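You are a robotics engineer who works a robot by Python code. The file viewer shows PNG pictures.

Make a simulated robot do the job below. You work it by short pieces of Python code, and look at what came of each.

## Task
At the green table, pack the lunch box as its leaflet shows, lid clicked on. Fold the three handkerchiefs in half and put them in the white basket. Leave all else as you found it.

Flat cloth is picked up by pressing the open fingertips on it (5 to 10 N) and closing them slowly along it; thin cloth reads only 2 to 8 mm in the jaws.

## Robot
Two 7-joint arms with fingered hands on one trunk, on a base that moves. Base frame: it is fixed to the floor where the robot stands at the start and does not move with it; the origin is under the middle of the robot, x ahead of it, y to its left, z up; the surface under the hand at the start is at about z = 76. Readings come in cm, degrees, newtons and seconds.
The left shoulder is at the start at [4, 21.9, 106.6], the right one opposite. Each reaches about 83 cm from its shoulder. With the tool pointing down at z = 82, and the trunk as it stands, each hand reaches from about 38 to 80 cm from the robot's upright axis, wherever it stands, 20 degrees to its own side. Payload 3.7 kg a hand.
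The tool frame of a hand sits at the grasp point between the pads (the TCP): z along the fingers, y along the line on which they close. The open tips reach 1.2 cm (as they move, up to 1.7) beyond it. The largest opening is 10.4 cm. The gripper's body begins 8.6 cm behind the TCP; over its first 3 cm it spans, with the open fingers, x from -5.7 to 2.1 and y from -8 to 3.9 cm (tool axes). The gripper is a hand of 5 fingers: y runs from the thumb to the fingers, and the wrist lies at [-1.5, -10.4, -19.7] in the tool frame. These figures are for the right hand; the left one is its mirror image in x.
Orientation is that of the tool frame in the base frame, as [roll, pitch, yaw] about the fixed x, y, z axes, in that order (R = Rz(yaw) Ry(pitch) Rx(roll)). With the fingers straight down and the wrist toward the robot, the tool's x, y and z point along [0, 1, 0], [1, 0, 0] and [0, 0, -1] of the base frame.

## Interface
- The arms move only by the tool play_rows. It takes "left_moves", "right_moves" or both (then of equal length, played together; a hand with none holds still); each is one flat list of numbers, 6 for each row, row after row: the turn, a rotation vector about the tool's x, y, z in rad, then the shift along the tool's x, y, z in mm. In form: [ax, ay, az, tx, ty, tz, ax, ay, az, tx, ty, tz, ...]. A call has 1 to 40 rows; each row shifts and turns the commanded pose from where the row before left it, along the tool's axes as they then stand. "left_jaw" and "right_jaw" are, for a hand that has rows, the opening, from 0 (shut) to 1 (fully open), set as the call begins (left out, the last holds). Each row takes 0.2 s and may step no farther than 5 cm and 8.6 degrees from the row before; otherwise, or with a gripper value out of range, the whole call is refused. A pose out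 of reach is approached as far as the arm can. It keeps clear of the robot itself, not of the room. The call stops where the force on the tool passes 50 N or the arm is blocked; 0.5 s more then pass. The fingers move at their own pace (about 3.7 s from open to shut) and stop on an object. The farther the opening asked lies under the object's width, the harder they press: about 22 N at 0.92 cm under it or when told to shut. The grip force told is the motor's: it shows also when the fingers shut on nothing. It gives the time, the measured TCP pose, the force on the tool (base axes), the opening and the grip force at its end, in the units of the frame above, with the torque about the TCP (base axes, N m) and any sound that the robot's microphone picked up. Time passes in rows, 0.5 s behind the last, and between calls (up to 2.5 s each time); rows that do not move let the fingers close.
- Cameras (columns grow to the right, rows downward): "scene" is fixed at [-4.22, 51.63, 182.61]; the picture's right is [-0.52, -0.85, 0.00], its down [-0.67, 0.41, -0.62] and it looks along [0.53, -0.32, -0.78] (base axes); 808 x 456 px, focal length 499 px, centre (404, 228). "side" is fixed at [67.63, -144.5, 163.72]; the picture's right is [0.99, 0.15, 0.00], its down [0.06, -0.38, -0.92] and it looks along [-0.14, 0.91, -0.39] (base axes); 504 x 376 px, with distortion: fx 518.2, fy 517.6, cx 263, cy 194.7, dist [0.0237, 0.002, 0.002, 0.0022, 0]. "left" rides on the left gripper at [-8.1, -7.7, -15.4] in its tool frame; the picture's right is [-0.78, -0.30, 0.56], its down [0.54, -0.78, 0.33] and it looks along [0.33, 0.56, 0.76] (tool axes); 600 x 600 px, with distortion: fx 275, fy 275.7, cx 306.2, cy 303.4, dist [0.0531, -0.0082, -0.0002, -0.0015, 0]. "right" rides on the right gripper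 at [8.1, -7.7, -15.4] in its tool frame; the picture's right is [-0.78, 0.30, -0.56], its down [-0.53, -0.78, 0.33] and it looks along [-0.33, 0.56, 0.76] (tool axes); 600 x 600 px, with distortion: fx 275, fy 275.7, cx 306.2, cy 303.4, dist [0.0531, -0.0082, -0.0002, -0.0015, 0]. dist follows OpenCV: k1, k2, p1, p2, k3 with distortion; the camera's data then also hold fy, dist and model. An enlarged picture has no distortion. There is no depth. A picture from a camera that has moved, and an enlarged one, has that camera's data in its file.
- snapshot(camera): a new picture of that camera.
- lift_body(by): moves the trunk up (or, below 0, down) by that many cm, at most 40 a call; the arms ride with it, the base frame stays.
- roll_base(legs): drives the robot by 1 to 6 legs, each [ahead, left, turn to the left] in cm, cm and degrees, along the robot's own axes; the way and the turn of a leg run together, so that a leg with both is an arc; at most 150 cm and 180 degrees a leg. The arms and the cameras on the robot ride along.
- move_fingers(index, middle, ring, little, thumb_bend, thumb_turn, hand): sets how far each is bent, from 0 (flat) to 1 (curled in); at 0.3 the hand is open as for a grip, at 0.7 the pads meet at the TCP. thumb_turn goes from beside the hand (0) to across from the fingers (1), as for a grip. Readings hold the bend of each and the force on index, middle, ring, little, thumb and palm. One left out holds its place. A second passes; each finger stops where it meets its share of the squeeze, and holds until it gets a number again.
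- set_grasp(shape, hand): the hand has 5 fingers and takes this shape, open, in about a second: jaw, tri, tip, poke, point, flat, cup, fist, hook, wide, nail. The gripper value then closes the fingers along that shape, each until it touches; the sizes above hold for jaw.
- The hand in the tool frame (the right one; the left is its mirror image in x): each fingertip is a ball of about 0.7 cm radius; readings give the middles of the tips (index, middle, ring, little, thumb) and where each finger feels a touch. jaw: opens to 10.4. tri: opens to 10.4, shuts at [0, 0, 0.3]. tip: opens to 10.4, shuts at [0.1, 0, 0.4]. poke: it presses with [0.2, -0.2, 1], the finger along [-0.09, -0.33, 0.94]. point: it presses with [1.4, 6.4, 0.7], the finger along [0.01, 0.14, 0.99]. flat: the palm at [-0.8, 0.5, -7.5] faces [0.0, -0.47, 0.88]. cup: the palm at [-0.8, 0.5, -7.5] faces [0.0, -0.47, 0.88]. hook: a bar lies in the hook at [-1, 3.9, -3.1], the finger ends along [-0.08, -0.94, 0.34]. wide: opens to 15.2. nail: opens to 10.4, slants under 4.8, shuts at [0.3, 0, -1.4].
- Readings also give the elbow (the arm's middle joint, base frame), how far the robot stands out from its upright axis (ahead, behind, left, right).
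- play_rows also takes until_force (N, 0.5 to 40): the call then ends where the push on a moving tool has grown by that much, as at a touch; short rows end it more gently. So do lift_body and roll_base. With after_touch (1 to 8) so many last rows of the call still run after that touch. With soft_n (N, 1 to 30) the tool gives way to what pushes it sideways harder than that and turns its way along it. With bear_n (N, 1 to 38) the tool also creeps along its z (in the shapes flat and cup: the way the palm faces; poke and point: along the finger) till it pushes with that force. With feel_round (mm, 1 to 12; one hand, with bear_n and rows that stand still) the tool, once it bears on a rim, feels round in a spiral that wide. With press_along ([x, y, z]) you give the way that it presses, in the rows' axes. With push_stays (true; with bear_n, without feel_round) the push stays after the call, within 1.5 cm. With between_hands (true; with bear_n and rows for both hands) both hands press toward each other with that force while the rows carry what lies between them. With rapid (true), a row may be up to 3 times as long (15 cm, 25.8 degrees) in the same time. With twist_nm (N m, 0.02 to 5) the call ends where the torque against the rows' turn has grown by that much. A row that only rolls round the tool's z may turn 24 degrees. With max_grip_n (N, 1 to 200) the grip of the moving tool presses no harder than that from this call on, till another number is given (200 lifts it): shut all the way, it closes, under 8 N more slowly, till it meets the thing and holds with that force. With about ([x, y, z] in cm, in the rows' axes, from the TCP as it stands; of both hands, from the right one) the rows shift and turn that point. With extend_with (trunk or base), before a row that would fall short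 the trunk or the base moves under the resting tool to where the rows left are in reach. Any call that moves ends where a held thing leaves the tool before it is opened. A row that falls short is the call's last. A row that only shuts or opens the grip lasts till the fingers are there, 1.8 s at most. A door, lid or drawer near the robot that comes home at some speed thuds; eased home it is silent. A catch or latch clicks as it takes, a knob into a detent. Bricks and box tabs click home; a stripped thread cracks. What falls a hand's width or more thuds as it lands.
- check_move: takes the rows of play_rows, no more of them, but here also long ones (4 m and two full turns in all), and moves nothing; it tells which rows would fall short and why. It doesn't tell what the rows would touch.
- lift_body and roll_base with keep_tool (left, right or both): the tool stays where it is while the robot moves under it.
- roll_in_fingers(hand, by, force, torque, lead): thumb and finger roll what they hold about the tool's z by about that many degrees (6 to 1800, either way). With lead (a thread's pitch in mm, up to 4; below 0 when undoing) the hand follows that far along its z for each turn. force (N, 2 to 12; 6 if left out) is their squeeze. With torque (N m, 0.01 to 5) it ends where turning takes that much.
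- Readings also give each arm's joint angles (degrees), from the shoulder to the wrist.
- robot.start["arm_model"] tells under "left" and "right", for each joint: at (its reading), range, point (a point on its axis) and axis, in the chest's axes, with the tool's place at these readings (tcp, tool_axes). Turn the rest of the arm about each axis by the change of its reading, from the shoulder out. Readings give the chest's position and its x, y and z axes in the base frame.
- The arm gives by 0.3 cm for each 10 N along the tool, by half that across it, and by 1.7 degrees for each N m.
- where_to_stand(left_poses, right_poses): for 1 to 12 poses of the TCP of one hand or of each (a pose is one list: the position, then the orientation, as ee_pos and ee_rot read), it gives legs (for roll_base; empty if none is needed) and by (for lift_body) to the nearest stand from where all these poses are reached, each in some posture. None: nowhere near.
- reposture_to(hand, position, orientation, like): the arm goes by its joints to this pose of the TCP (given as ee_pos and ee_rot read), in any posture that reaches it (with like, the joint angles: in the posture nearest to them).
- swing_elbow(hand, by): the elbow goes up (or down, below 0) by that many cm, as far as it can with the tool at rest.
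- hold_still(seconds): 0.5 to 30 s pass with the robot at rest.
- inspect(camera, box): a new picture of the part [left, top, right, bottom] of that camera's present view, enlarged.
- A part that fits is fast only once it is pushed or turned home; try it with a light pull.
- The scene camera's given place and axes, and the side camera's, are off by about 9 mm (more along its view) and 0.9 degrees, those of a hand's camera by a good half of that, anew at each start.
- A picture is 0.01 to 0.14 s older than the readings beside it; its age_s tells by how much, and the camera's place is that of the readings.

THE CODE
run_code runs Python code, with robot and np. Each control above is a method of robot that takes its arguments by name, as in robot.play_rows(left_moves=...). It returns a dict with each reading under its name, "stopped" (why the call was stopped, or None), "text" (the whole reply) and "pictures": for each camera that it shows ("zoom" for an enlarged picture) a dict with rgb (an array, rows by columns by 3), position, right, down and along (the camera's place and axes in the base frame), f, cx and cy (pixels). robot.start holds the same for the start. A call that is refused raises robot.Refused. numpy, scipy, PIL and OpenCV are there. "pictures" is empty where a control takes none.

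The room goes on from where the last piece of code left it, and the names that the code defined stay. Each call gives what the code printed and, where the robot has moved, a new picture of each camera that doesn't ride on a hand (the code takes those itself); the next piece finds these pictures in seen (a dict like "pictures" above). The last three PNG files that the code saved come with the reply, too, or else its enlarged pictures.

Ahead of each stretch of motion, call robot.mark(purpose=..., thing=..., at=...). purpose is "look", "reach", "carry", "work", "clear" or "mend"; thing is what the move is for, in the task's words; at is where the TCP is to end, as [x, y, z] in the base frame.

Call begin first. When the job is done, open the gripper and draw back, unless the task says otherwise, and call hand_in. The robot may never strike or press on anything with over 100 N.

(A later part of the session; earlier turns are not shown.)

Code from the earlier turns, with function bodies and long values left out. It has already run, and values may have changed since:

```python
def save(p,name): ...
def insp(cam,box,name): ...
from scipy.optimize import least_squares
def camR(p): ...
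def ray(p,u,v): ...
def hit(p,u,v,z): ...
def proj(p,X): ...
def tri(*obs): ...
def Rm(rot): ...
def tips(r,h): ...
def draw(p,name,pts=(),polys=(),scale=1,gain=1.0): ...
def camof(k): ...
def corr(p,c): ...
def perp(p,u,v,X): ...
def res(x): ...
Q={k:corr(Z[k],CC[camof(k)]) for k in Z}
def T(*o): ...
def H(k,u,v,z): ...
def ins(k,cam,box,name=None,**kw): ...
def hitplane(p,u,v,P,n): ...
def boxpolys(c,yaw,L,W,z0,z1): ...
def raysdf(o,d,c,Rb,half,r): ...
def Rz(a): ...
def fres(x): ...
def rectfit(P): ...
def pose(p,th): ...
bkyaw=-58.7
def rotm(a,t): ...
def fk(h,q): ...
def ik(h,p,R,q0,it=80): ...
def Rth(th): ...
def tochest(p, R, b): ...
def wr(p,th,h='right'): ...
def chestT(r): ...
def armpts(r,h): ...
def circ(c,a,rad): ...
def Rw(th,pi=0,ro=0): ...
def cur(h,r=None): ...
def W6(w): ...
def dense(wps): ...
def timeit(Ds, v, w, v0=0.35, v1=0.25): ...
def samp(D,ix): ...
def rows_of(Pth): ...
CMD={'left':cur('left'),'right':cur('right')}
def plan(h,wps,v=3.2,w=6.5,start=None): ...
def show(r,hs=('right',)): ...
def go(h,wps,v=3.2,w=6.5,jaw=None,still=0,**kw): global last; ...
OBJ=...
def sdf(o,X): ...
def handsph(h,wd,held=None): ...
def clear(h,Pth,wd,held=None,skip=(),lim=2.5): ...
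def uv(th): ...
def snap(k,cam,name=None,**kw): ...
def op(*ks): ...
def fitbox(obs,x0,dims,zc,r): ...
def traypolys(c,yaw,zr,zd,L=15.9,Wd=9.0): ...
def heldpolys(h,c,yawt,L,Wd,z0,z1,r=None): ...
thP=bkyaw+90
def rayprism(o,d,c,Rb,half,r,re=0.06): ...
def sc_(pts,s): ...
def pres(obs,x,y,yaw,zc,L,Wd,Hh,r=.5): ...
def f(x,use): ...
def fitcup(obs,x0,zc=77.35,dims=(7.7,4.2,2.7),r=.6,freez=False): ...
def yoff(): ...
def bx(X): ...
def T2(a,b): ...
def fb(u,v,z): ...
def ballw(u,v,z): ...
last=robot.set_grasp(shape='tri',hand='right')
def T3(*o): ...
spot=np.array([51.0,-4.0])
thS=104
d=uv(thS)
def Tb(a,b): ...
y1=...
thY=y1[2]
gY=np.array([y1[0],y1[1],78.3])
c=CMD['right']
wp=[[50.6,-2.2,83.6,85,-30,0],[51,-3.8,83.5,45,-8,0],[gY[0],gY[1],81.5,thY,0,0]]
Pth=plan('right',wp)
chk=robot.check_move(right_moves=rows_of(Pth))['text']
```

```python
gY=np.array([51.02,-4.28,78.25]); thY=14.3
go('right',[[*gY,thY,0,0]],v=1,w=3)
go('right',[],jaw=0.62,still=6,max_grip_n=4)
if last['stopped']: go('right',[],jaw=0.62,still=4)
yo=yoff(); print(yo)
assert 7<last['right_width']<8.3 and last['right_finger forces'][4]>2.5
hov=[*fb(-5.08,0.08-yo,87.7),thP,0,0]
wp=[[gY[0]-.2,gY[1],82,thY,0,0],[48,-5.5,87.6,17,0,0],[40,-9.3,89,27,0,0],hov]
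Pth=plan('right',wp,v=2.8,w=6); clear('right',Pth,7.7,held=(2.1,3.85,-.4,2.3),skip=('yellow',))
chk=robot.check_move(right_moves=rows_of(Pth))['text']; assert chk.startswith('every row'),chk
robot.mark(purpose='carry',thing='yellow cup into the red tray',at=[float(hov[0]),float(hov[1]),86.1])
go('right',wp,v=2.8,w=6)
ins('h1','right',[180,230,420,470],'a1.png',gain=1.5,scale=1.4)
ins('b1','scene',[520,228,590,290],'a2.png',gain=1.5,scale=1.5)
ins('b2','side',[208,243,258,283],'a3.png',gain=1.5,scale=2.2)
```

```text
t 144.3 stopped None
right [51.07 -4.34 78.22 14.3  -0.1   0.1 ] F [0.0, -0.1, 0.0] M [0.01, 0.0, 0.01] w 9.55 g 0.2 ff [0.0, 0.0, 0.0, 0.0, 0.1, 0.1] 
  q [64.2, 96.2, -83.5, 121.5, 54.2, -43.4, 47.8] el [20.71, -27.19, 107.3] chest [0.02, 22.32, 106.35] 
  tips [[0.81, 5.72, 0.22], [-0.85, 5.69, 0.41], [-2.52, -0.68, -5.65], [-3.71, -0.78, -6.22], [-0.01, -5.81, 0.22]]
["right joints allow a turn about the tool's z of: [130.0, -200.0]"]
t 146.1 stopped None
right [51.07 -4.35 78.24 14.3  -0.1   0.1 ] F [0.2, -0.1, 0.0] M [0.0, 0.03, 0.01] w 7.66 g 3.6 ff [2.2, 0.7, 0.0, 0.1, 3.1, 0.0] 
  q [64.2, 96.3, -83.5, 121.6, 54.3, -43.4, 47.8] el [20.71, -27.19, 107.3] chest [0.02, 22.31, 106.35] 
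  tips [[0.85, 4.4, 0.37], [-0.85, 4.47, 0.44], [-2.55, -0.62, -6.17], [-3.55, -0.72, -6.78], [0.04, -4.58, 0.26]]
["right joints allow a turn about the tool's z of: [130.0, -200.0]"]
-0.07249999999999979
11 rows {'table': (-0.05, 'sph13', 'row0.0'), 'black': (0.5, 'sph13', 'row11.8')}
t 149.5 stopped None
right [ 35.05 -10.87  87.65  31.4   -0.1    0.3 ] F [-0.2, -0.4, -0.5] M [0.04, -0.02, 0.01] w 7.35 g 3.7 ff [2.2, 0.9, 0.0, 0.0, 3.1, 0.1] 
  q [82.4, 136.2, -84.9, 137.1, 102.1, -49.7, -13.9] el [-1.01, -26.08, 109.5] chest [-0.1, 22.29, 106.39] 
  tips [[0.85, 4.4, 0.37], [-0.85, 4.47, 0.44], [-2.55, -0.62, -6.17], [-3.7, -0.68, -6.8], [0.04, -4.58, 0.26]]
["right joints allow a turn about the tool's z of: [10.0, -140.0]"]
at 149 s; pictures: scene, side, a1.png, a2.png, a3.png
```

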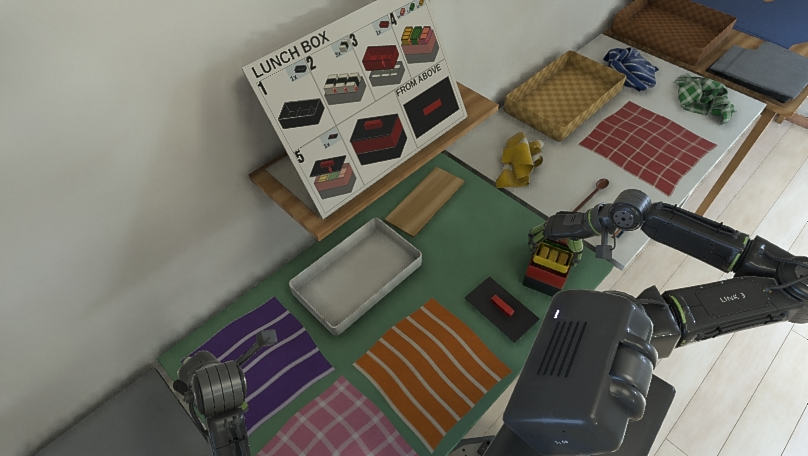

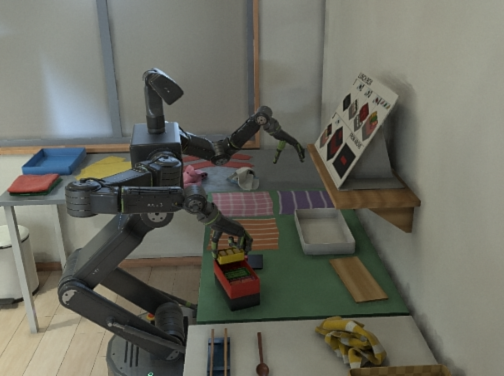

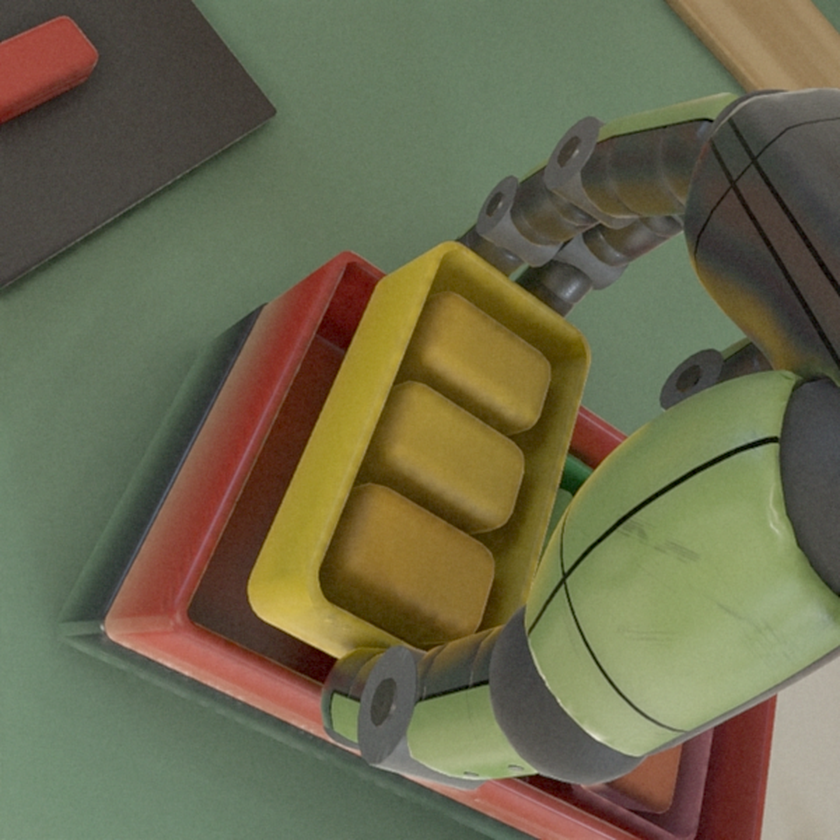

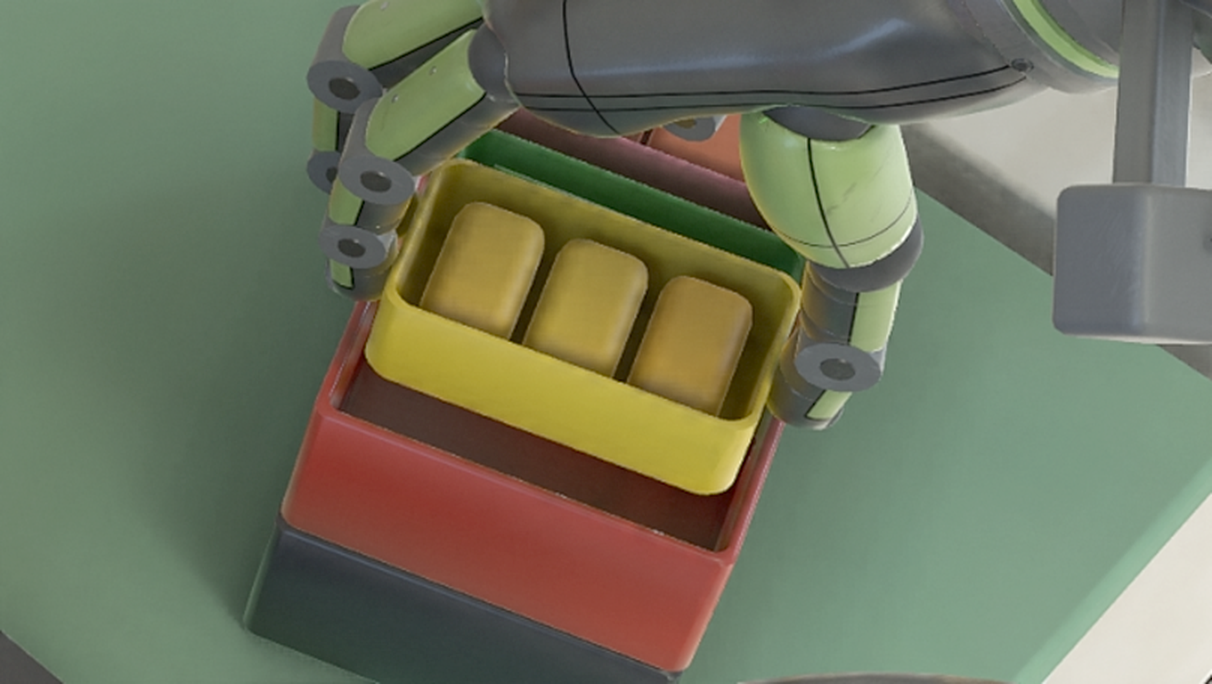

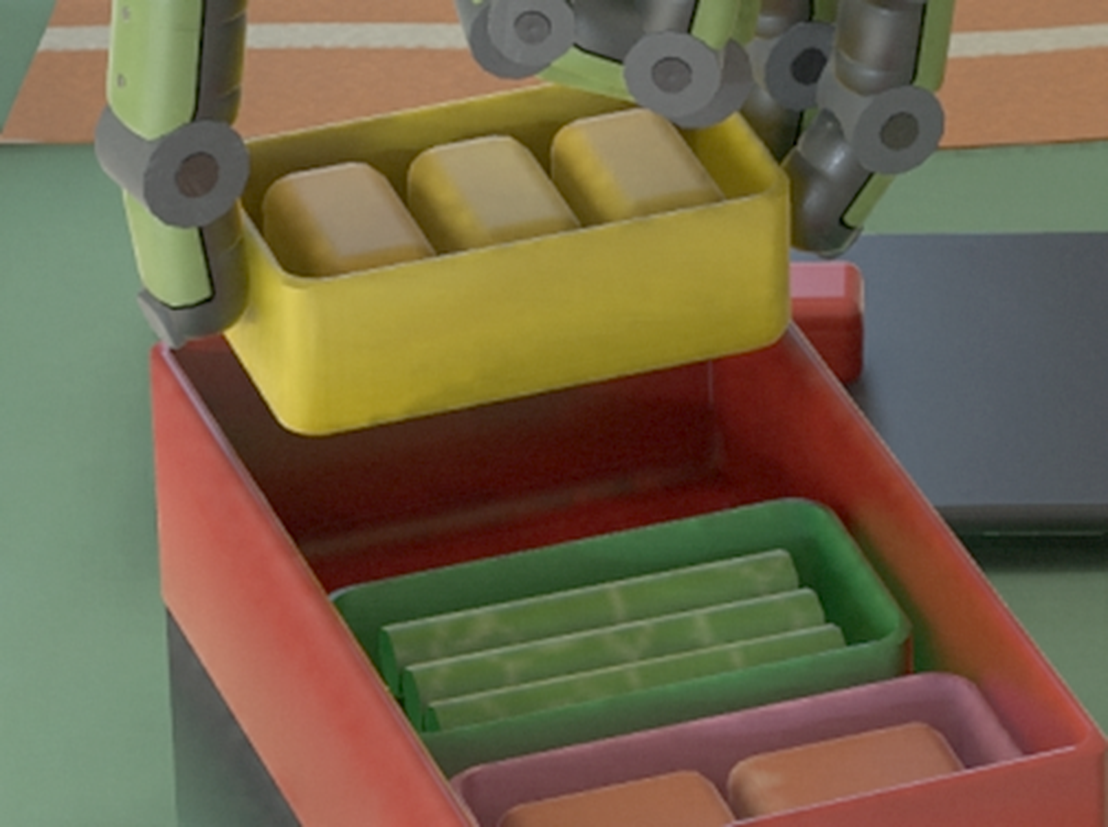

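```python
oY={'b1':sc_([(520,178),(740,255),(782,358),(746,450),(640,476),(440,401),(372,325),(402,240)],1.5),
    'b2':sc_([(330,124),(500,92),(760,140),(789,260),(700,362),(420,416),(250,377)],2.2)}
def f(x): return np.array(pres(oY,x[0],x[1],x[2],x[3],x[4],x[5],2.7,r=.6))
s=least_squares(f,[34.8,-10.8,31.3,86.9,7.75,4.25],diff_step=3e-4,loss='soft_l1',f_scale=.05)
print(bx([*s.x[:2],s.x[3]]),s.x[2],s.x[4:],s.fun)
print('wall inner',[bx(hit(Q['b1'],*sc_([p],1.5)[0],84.83)) for p in[(345,413),(712,550)]],'outer',[bx(hit(Q['b1'],*sc_([p],1.5)[0],84.83)) for p in[(335,352),(760,490)]])
```

```text
[-4.82 -0.06 86.94] 31.429927254980125 [7.79 4.23] [ 0.    0.06  0.01  0.01  0.01  0.02  0.03  0.05 -0.02 -0.03 -0.11 -0.05 -0.   -0.05 -0.02]
wall inner [array([-7.54,  3.75, 84.83]), array([-7.47, -4.08, 84.83])] outer [array([-6.14,  4.43, 84.83]), array([-5.58, -4.57, 84.83])]
at 149 s; pictures: none, as the robot has not moved
```

```python
p=CMD['right'][:3]-0.18*uv(bkyaw); p2=CMD['right'][:3]-0.26*uv(bkyaw)
r=go('right',[[p[0],p[1],87.3,thP,0,0],[p[0],p[1],86.7,thP,0,0],[p2[0],p2[1],86.05,thP,0,0]],v=0.4,until_force=1.8)
ins('h1','right',[180,230,420,470],'a1.png',gain=1.5,scale=1.4)
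ins('b1','scene',[520,228,590,290],'a2.png',gain=1.5)
ins('b2','side',[208,243,258,283],'a3.png',gain=1.5,scale=1.6)
```

```text
t 151.5 stopped stopped in row 6 (right hand): the force on the tool changed by as much as was asked; the commanded pose now lies on the row's line, as far along as the tool got
right [ 34.87 -10.72  86.13  31.4   -0.     0.3 ] F [0.0, -0.4, 0.1] M [0.06, -0.04, 0.02] w 7.35 g 4.1 ff [2.5, 1.5, 0.1, 0.0, 3.5, 0.0] 
  q [82.0, 136.2, -88.5, 137.6, 99.4, -46.7, -13.8] el [-1.01, -26.08, 109.5] chest [-0.12, 22.3, 106.39] 
  tips [[0.83, 4.44, 0.4], [-0.81, 4.31, 0.44], [-2.55, -0.62, -6.17], [-3.7, -0.68, -6.8], [0.04, -4.58, 0.26]]
["right joints allow a turn about the tool's z of: [10.0, -140.0]", "stopped in row 6 (right hand): the force on the tool changed by as much as was asked; the commanded pose now lies on the row's line, as far along as the tool got"]
at 151 s; pictures: scene, side, a1.png, a2.png, a3.png
```

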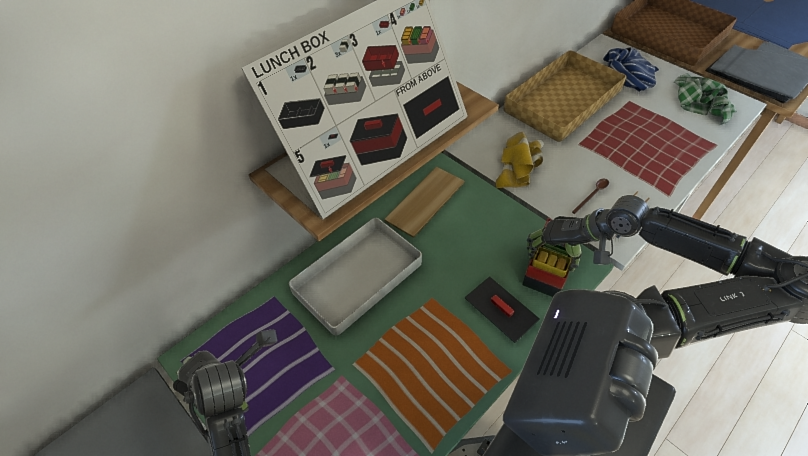

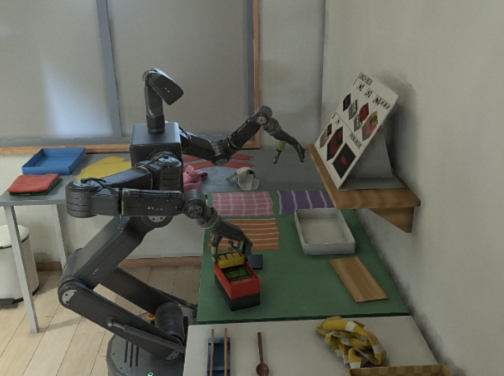

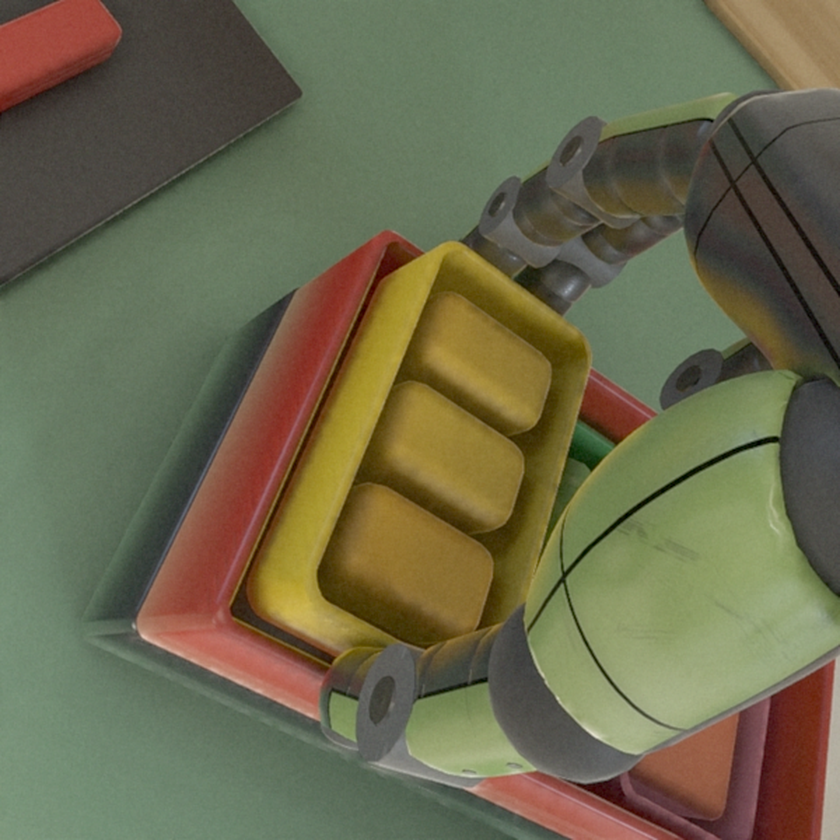

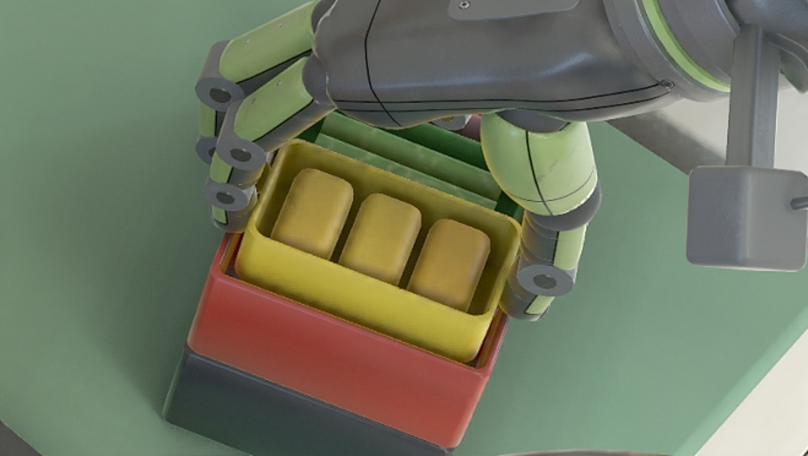

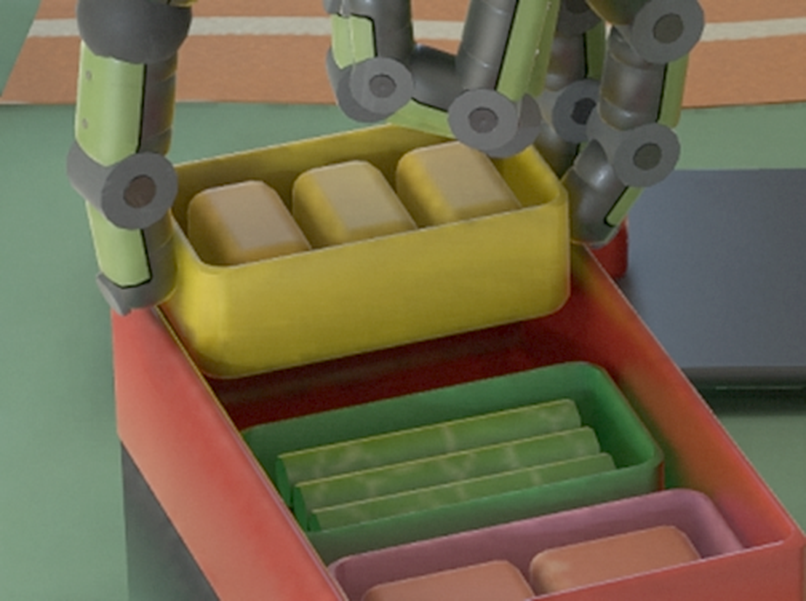

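```python
c=CMD['right']; robot.mark(purpose='clear',thing='yellow cup',at=[float(c[0]),float(c[1]),88.0])
go('right',[],jaw=0.9,still=3)
cp=[boxpolys(fb(-5.1,-.08,0),thP,7.7,4.2,83.45,83.45)[0]]
ins('h1','right',[180,230,420,470],'a1.png',gain=1.5)
ins('b1','scene',[520,228,590,290],'a2.png',gain=1.5,polys=cp)
ins('b2','side',[208,250,263,295],'a3.png',gain=1.5,scale=1.6,polys=cp)
```

```text
t 153.2 stopped None
right [ 34.88 -10.71  86.12  31.4   -0.     0.3 ] F [-0.1, -0.3, -0.1] M [0.04, -0.02, 0.01] w 9.27 g 0.1 ff [0.1, 0.0, 0.0, 0.0, 0.0, 0.1] 
  q [81.9, 136.1, -88.5, 137.6, 99.4, -46.8, -13.8] el [-1.01, -26.08, 109.5] chest [-0.12, 22.3, 106.39] 
  tips [[0.8, 5.43, 0.41], [-0.81, 5.45, 0.34], [-2.45, -0.69, -5.55], [-3.62, -0.79, -6.16], [0.1, -5.52, 0.27]]
["right joints allow a turn about the tool's z of: [10.0, -140.0]"]
at 153 s; pictures: scene, side, a1.png, a2.png, a3.png
```

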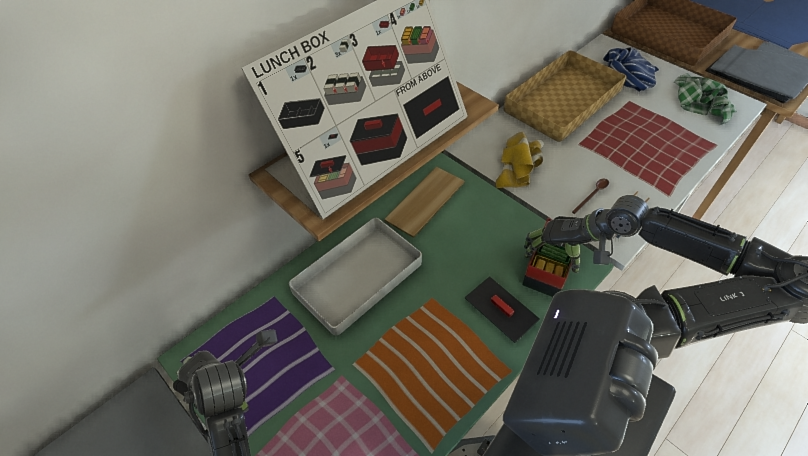

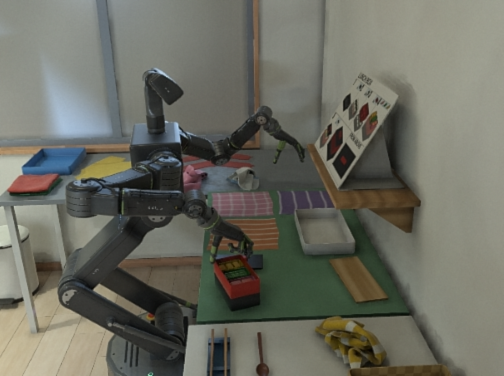

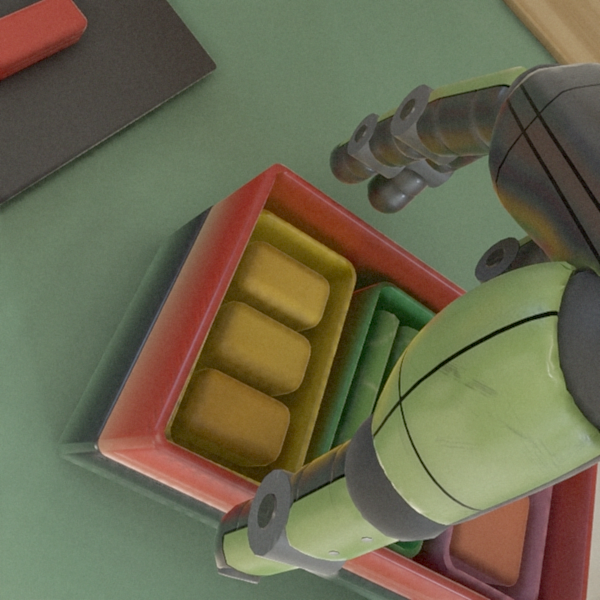

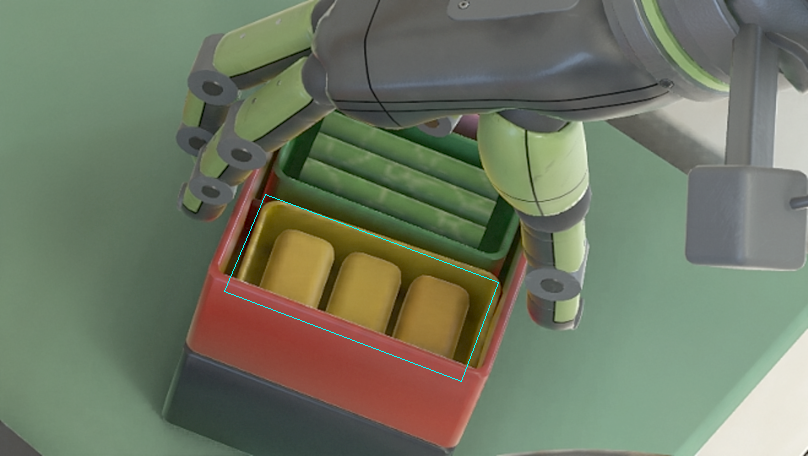

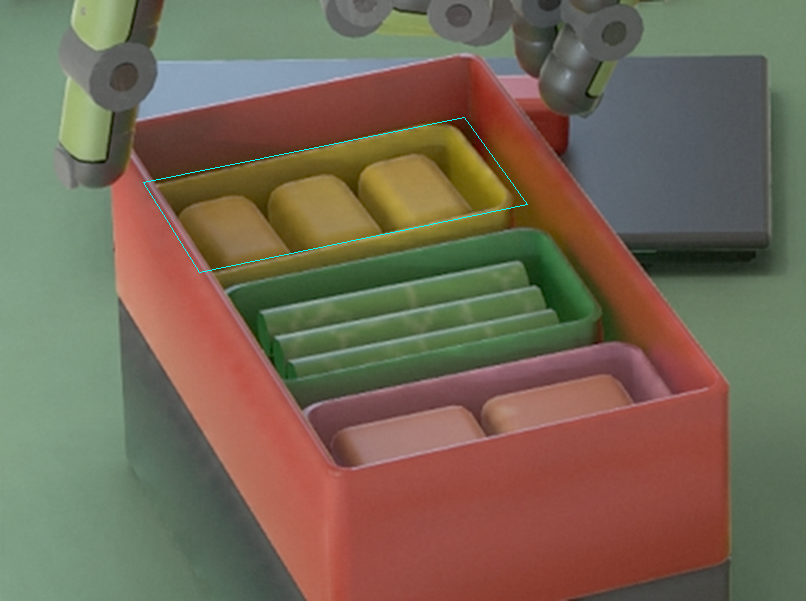

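```python
OBJ.pop('yellow'); OBJ['lid']=([34.51,2.4],9.95,15.8,8.9,76,77.0); OBJ['handle']=([34.5,2.42],9.95,6.1,1.5,77,78.7)
gL=np.array([34.52,2.42,78.45]); thL=99.95; c=CMD['right']
wp=[[c[0]+.1,c[1]+.2,87.8,thP+2,0,0],[35.2,-4,88.3,62,0,0],[34.8,1.8,85.5,94,0,0],[gL[0],gL[1],81.5,thL,0,0]]
Pth=plan('right',wp); clear('right',Pth,6)
P2=plan('right',[[*gL,thL,0,0]],v=1,w=3,start=W6(wp[-1])); clear('right',P2,4)
chk=robot.check_move(right_moves=rows_of(Pth)+rows_of(P2))['text']; print(chk); assert chk.startswith('every row')
robot.mark(purpose='reach',thing='lid',at=list(map(float,gL)))
go('right',wp[:1],v=2)
go('right',wp[1:],jaw=0.38)
ins('h1','right',[100,200,460,560],'a1.png',polys=op('lid','handle'),pts=tips(last,'right')[[0,1,4]],gain=1.5,scale=1.4)
ins('b1','scene',[515,212,595,298],'a2.png',gain=1.5)
```

```text
13 rows {'black': (-0.53, 'sph2', 'row0.0')}
5 rows {'handle': (1.2, 'sph2', 'row5.8'), 'lid': (-0.3, 'sph0', 'row5.8'), 'table': (0.7, 'sph0', 'row5.8')}
every row is in reach
right fingertips at the last pose, as now bent (base frame): [[32.8, 7.6, 77.9], [34.4, 7.9, 77.9], [37.0, 2.2, 84.0], [38.2, 2.3, 84.6], [35.5, -3.0, 78.1]]
t 154.1 stopped None
right [ 34.91 -10.48  87.78  33.2   -0.    -0.4 ] F [0.2, -0.2, -0.3] M [0.03, 0.0, 0.02] w 9.27 g 0.1 ff [0.0, 0.0, 0.0, 0.1, 0.0, 0.0] 
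  q [82.1, 136.1, -84.4, 137.6, 102.7, -49.7, -15.4] el [-1.0, -26.09, 109.59] chest [-0.12, 22.3, 106.39] 
  tips [[0.8, 5.43, 0.41], [-0.81, 5.45, 0.34], [-2.45, -0.69, -5.55], [-3.62, -0.79, -6.16], [0.1, -5.52, 0.27]]
["right joints allow a turn about the tool's z of: [10.0, -140.0]"]
t 157.0 stopped None
right [ 34.57   2.44  81.37 100.1   -0.5   -0.1 ] F [-0.3, -0.1, 0.0] M [0.01, -0.04, -0.02] w 3.88 g 0.1 ff [0.1, 0.0, 0.0, 0.0, 0.0, 0.0] 
  q [78.1, 101.6, -91.3, 130.9, 115.8, -57.9, -63.0] el [17.69, -27.92, 107.31] chest [-0.01, 22.34, 106.39] 
  tips [[0.76, 2.77, 0.34], [-0.89, 2.64, 0.4], [-2.45, -0.69, -5.55], [-3.6, -0.79, -6.04], [-0.04, -2.74, 0.28]]
["right joints allow a turn about the tool's z of: [30.0, -170.0]"]
at 157 s; pictures: scene, side, a1.png, a2.png
```

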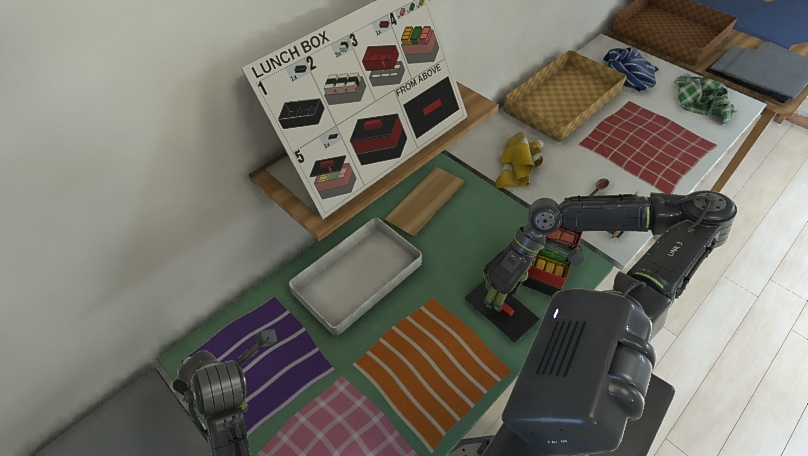

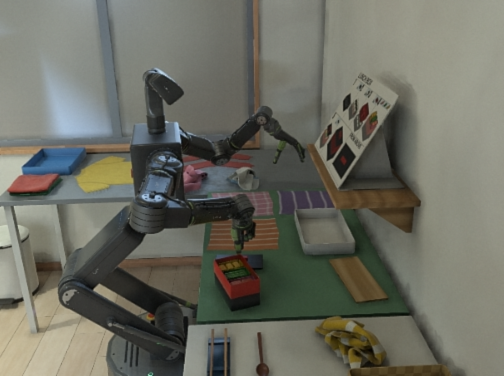

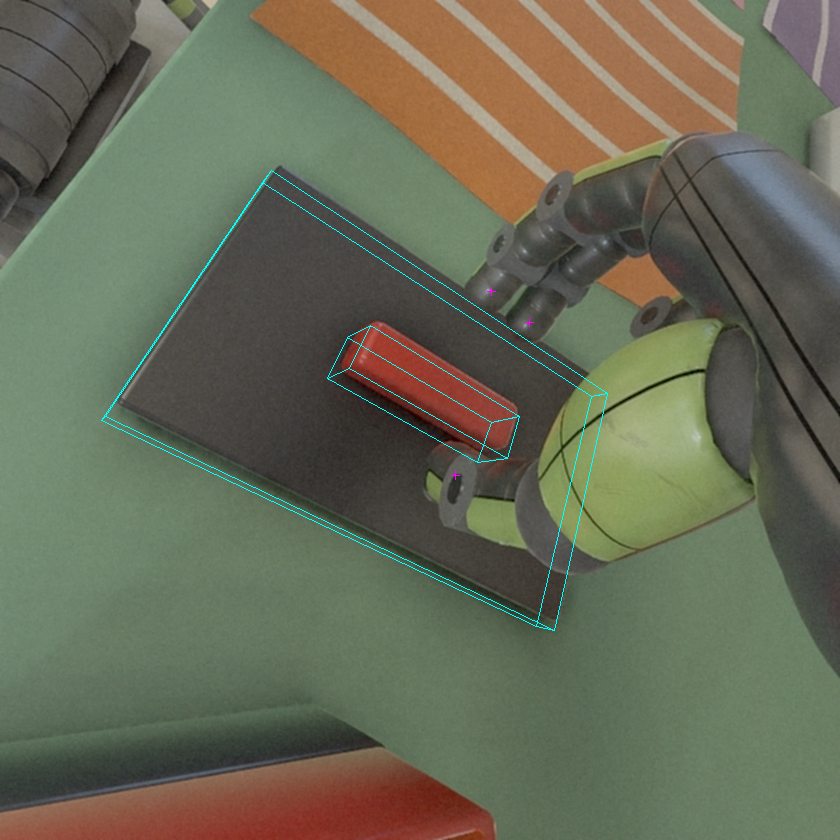

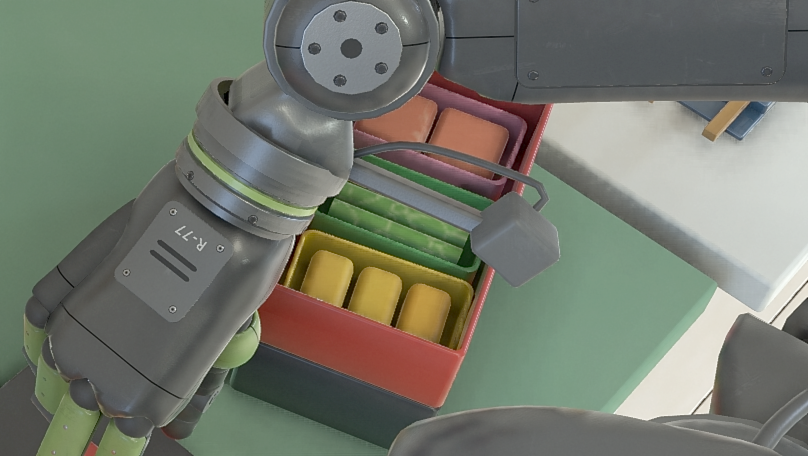

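```python
gL=np.array([34.56,2.55,78.55])
go('right',[[*gL,thL,0.3,0]],v=0.8,until_force=2.5)
go('right',[],jaw=0.03,still=6,max_grip_n=16)
yo=yoff(); print(yo)
ins('h1','right',[100,200,460,560],'a1.png',polys=op('lid','handle'),pts=tips(last,'right')[[0,1,4]],gain=1.5,scale=1.4)
```

```text
t 158.9 stopped None
right [ 34.62   2.55  78.47 100.1    0.1    0.1 ] F [0.0, -0.2, -0.2] M [0.03, 0.0, 0.0] w 3.88 g 0.0 ff [0.1, 0.0, 0.1, 0.0, 0.0, 0.1] 
  q [75.0, 99.8, -95.0, 129.0, 114.4, -52.7, -66.2] el [18.59, -27.7, 107.2] chest [-0.02, 22.35, 106.39] 
  tips [[0.76, 2.77, 0.34], [-0.89, 2.64, 0.4], [-2.45, -0.69, -5.55], [-3.6, -0.79, -6.04], [-0.04, -2.74, 0.28]]
["right joints allow a turn about the tool's z of: [40.0, -180.0]"]
t 161.5 stopped None
right [ 34.63   2.54  78.49 100.1    0.1    0.  ] F [0.0, -0.2, -0.3] M [0.04, 0.0, 0.0] w 1.12 g 15.8 ff [6.9, 7.5, 0.0, 0.0, 14.6, 0.0] 
  q [75.0, 99.8, -95.0, 129.0, 114.4, -52.7, -66.3] el [18.59, -27.7, 107.2] chest [-0.02, 22.34, 106.39] 
  tips [[0.74, 1.29, 0.37], [-0.97, 1.24, 0.34], [-2.52, -0.62, -6.35], [-3.69, -0.65, -7.03], [-0.03, -1.38, 0.38]]
["right joints allow a turn about the tool's z of: [40.0, -180.0]"]
-0.057499999999999885
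at 162 s; pictures: scene, side, a1.png
```

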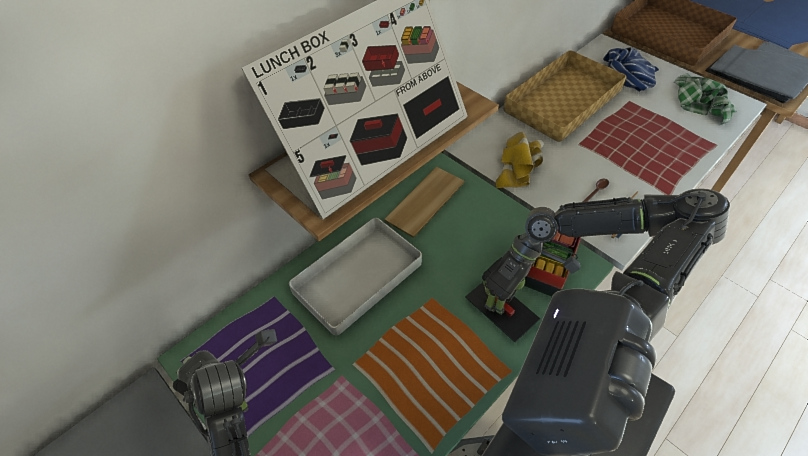

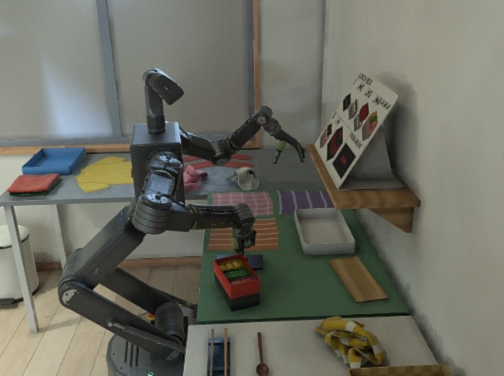

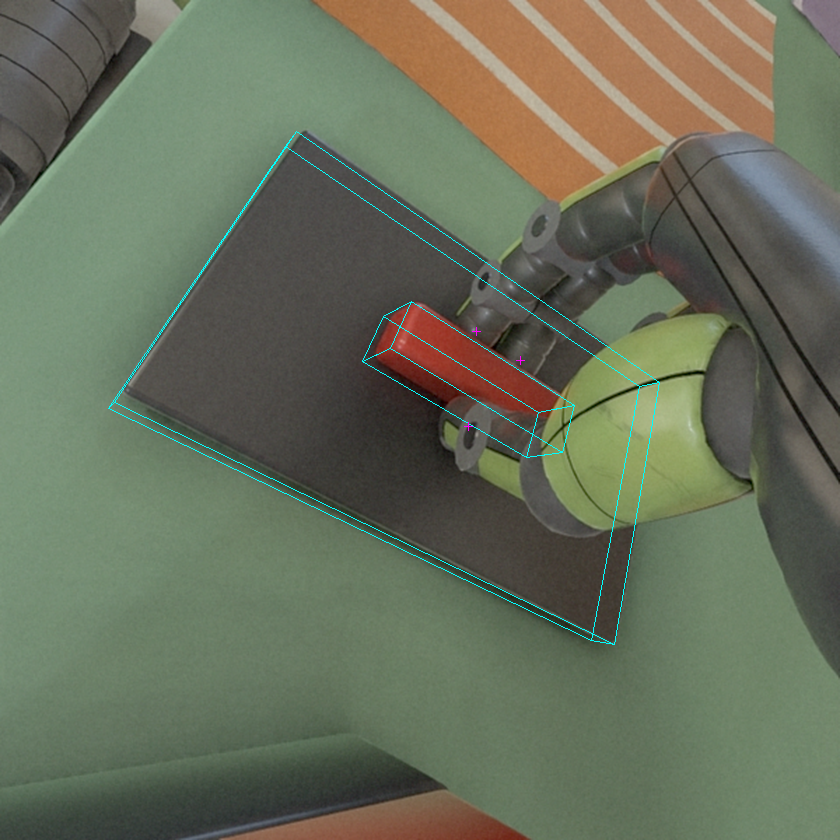

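```python
hov=[*fb(0.05,0.1,87.9),thP,0,0]
wp=[[gL[0],gL[1]+.2,83,thL,0,0],[34.8,1.5,88.3,94,0,0],[36,-7,89.8,60,0,0],[*fb(-.8,0.1,89.1),35,0,0],hov]
Pth=plan('right',wp,v=2.8,w=6); clear('right',Pth,1.5,held=(7.9,4.5,1.4,2.5),skip=('lid','handle'))
chk=robot.check_move(right_moves=rows_of(Pth))['text']; assert chk.startswith('every row'),chk
robot.mark(purpose='carry',thing='lid onto the lunch box',at=[float(hov[0]),float(hov[1]),86.7])
go('right',wp,v=2.8,w=6)
ins('h1','right',[100,200,460,560],'a1.png',gain=1.5,scale=1.4)
ins('b1','scene',[515,208,600,298],'a2.png',gain=1.5,scale=1.5)
ins('b2','side',[208,246,268,300],'a3.png',gain=1.5,scale=2.2)
```

```text
16 rows {'table': (0.03, 'sph13', 'row0.0'), 'black': (0.5, 'sph13', 'row16.8')}
t 165.3 stopped None
right [ 37.59 -15.19  87.88  31.2    0.1   -0.3 ] F [0.0, -0.1, -0.7] M [0.01, 0.0, 0.01] w 1.12 g 15.1 ff [7.0, 7.8, 0.1, 0.0, 14.8, 0.1] 
  q [84.6, 133.2, -86.0, 127.2, 105.6, -52.7, -21.9] el [0.39, -26.69, 108.68] chest [-0.1, 22.29, 106.59] 
  tips [[0.74, 1.29, 0.37], [-0.91, 1.19, 0.23], [-2.51, -0.39, -6.62], [-3.73, -0.63, -7.11], [-0.03, -1.36, 0.27]]
["right joints allow a turn about the tool's z of: [50.0, -120.0]"]
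at 165 s; pictures: scene, side, a1.png, a2.png, a3.png
```

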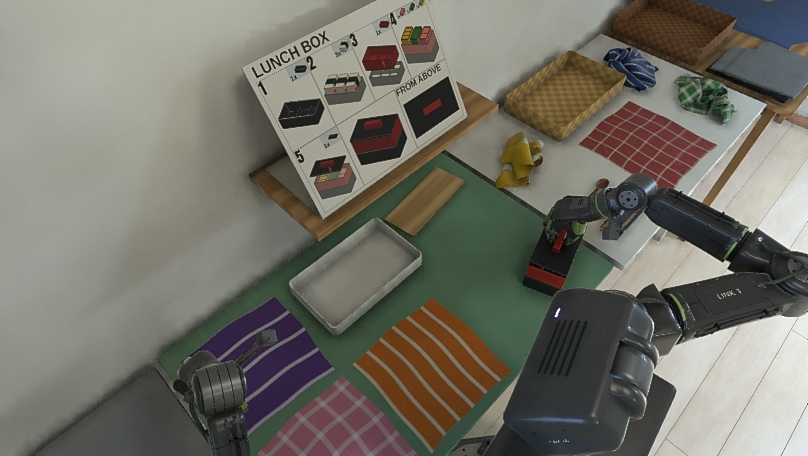

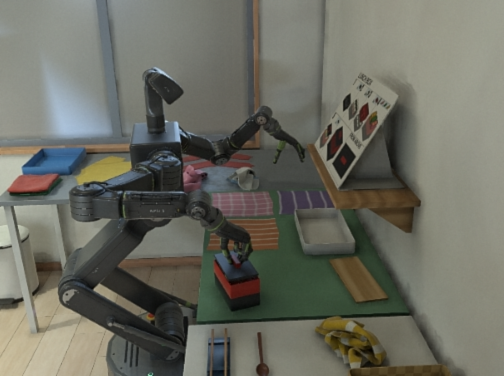

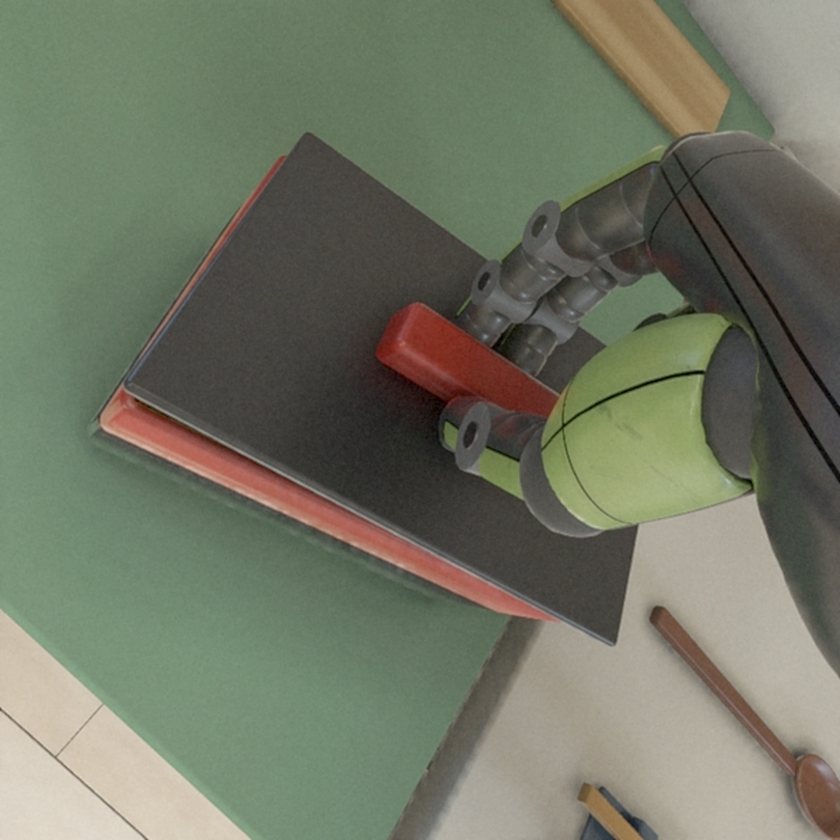

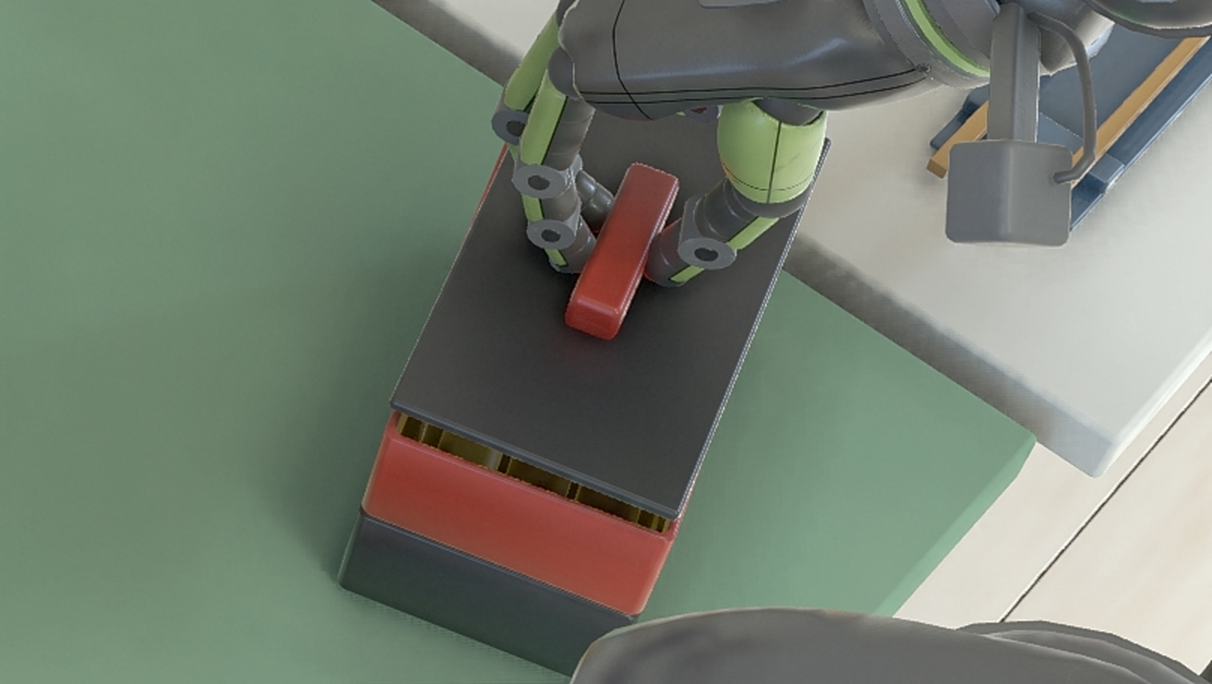

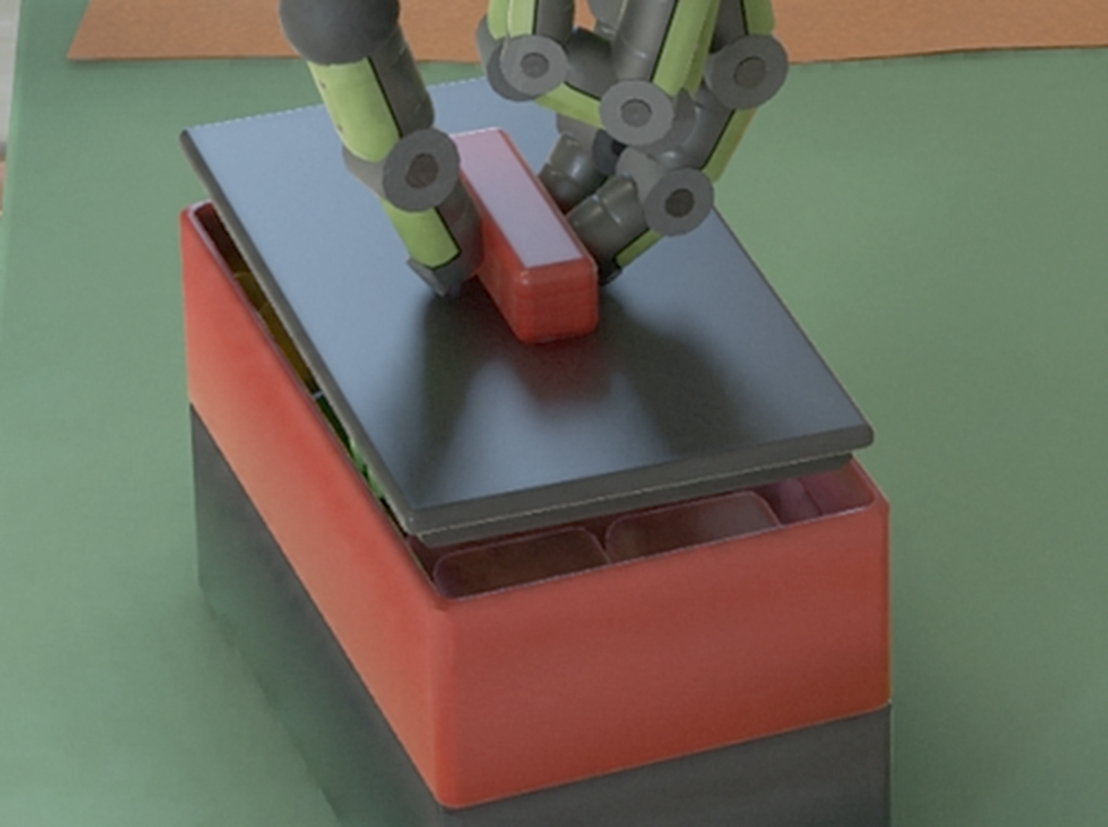

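```python
oL={'b1':sc_([(415,349),(470,225),(480,448),(620,501),(700,468),(760,317),(825,160)],1.5),
    'b2':sc_([(230,120),(300,108),(470,80),(750,265),(850,398),(874,437),(215,205),(300,350),(380,486)],2.2),
    'h1':sc_([(270,178),(190,300),(150,353),(350,162),(470,243),(200,433),(400,535),(590,636),(628,580)],1.4)}
oB={'b1':sc_([(378,460),(450,545),(600,602),(660,565),(490,178)],1.5),'b2':sc_([(184,300),(888,600),(250,506),(400,738),(600,770),(800,725),(875,483)],2.2)}
def f(x,use):
    return np.array(pres({k:oL[k] for k in use},x[0],x[1],x[2],x[3],x[4],x[5],0.4,r=.15)+[(x[4]-15.8)*.5,(x[5]-8.95)*.5])
for use in(['b1','b2'],['b1','b2','h1']):
    s=least_squares(f,[37.5,-15.2,-58.7,86.4,15.8,8.95],args=(use,),diff_step=3e-4,loss='soft_l1',f_scale=.05)
    print('lid',bx([*s.x[:2],s.x[3]]),s.x[2],s.x[4:],s.fun)
def f(x): return np.array(pres(oB,x[0],x[1],x[2],x[3],15.8,8.95,4.4,r=.5))
s=least_squares(f,[37.5,-15.2,-58.7,82.65],diff_step=3e-4,loss='soft_l1',f_scale=.05); print('red',bx([*s.x[:2],s.x[3]]),s.x[2],s.fun)
print(Tb((390,405),(540,72)) if 0 else '', 'lid LN',Tb((680,516),(180,132)),'lid RN',Tb((830,141),(412,515)),'red LN',Tb((675,537),(181,210)))
```

```text
lid [ 0.08 -0.14 86.19] -60.28018196355636 [15.8   8.96] [-0.01  0.08  0.07 -0.03  0.02  0.    0.05  0.02  0.01 -0.05 -0.1   0.01 -0.03 -0.01 -0.04 -0.07 -0.    0.  ]
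lid [ 0.09 -0.13 86.21] -60.419092594534945 [15.88  8.97] [-0.05  0.05  0.05 -0.06  0.05  0.01  0.05 -0.01 -0.02 -0.07 -0.12  0.   -0.04  0.02 -0.03 -0.07  0.12 -0.02  0.02  0.05  0.24 -0.18 -0.2  -0.2
  0.01  0.04  0.01]
red [ 0.12 -0.07 82.76] -58.402535125682675 [ 0.01 -0.   -0.02 -0.09  0.07  0.06  0.    0.12 -0.01 -0.02  0.   -0.07]
 lid LN (array([-7.84, -4.42, 86.38]), np.float64(0.01)) lid RN (array([ 7.84, -4.8 , 86.77]), np.float64(0.0)) red LN (array([-7.5 , -4.56, 84.84]), np.float64(0.02))
at 165 s; pictures: none, as the robot has not moved
```

```python
p=CMD['right'][:3]+0.04*uv(bkyaw)+0.05*uv(thP); thL2=thP+1.9
r=go('right',[[p[0],p[1],87.6,thL2,0,0.5],[p[0],p[1],86.2,thL2,0,0.5]],v=0.3,w=1.5,until_force=6)
print([l for l in r['text'].split('\n') if 'sound' in l.lower() or 'click' in l.lower()])
ins('b1','scene',[515,208,600,298],'a2.png',gain=1.5)
ins('b2','side',[208,246,268,300],'a3.png',gain=1.5,scale=2.2)
```

```text
t 167.4 stopped stopped in row 8 (right hand): the force on the tool changed by as much as was asked; the commanded pose now lies on the row's line, as far along as the tool got
right [ 37.75 -15.14  86.73  33.    -0.1    0.1 ] F [0.4, -0.3, 0.8] M [0.06, 0.01, 0.03] w 1.12 g 15.9 ff [7.4, 8.2, 0.0, 0.0, 15.4, 0.0] 
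  q [84.9, 132.1, -88.4, 125.9, 106.3, -51.8, -24.9] el [0.99, -26.89, 108.48] chest [-0.11, 22.3, 106.58] 
  tips [[0.74, 1.29, 0.37], [-0.91, 1.19, 0.23], [-2.51, -0.39, -6.62], [-3.73, -0.63, -7.11], [-0.03, -1.36, 0.27]]
["right joints allow a turn about the tool's z of: [50.0, -130.0]", "stopped in row 8 (right hand): the force on the tool changed by as much as was asked; the commanded pose now lies on the row's line, as far along as the tool got"]
[]
at 167 s; pictures: scene, side, a2.png, a3.png
```

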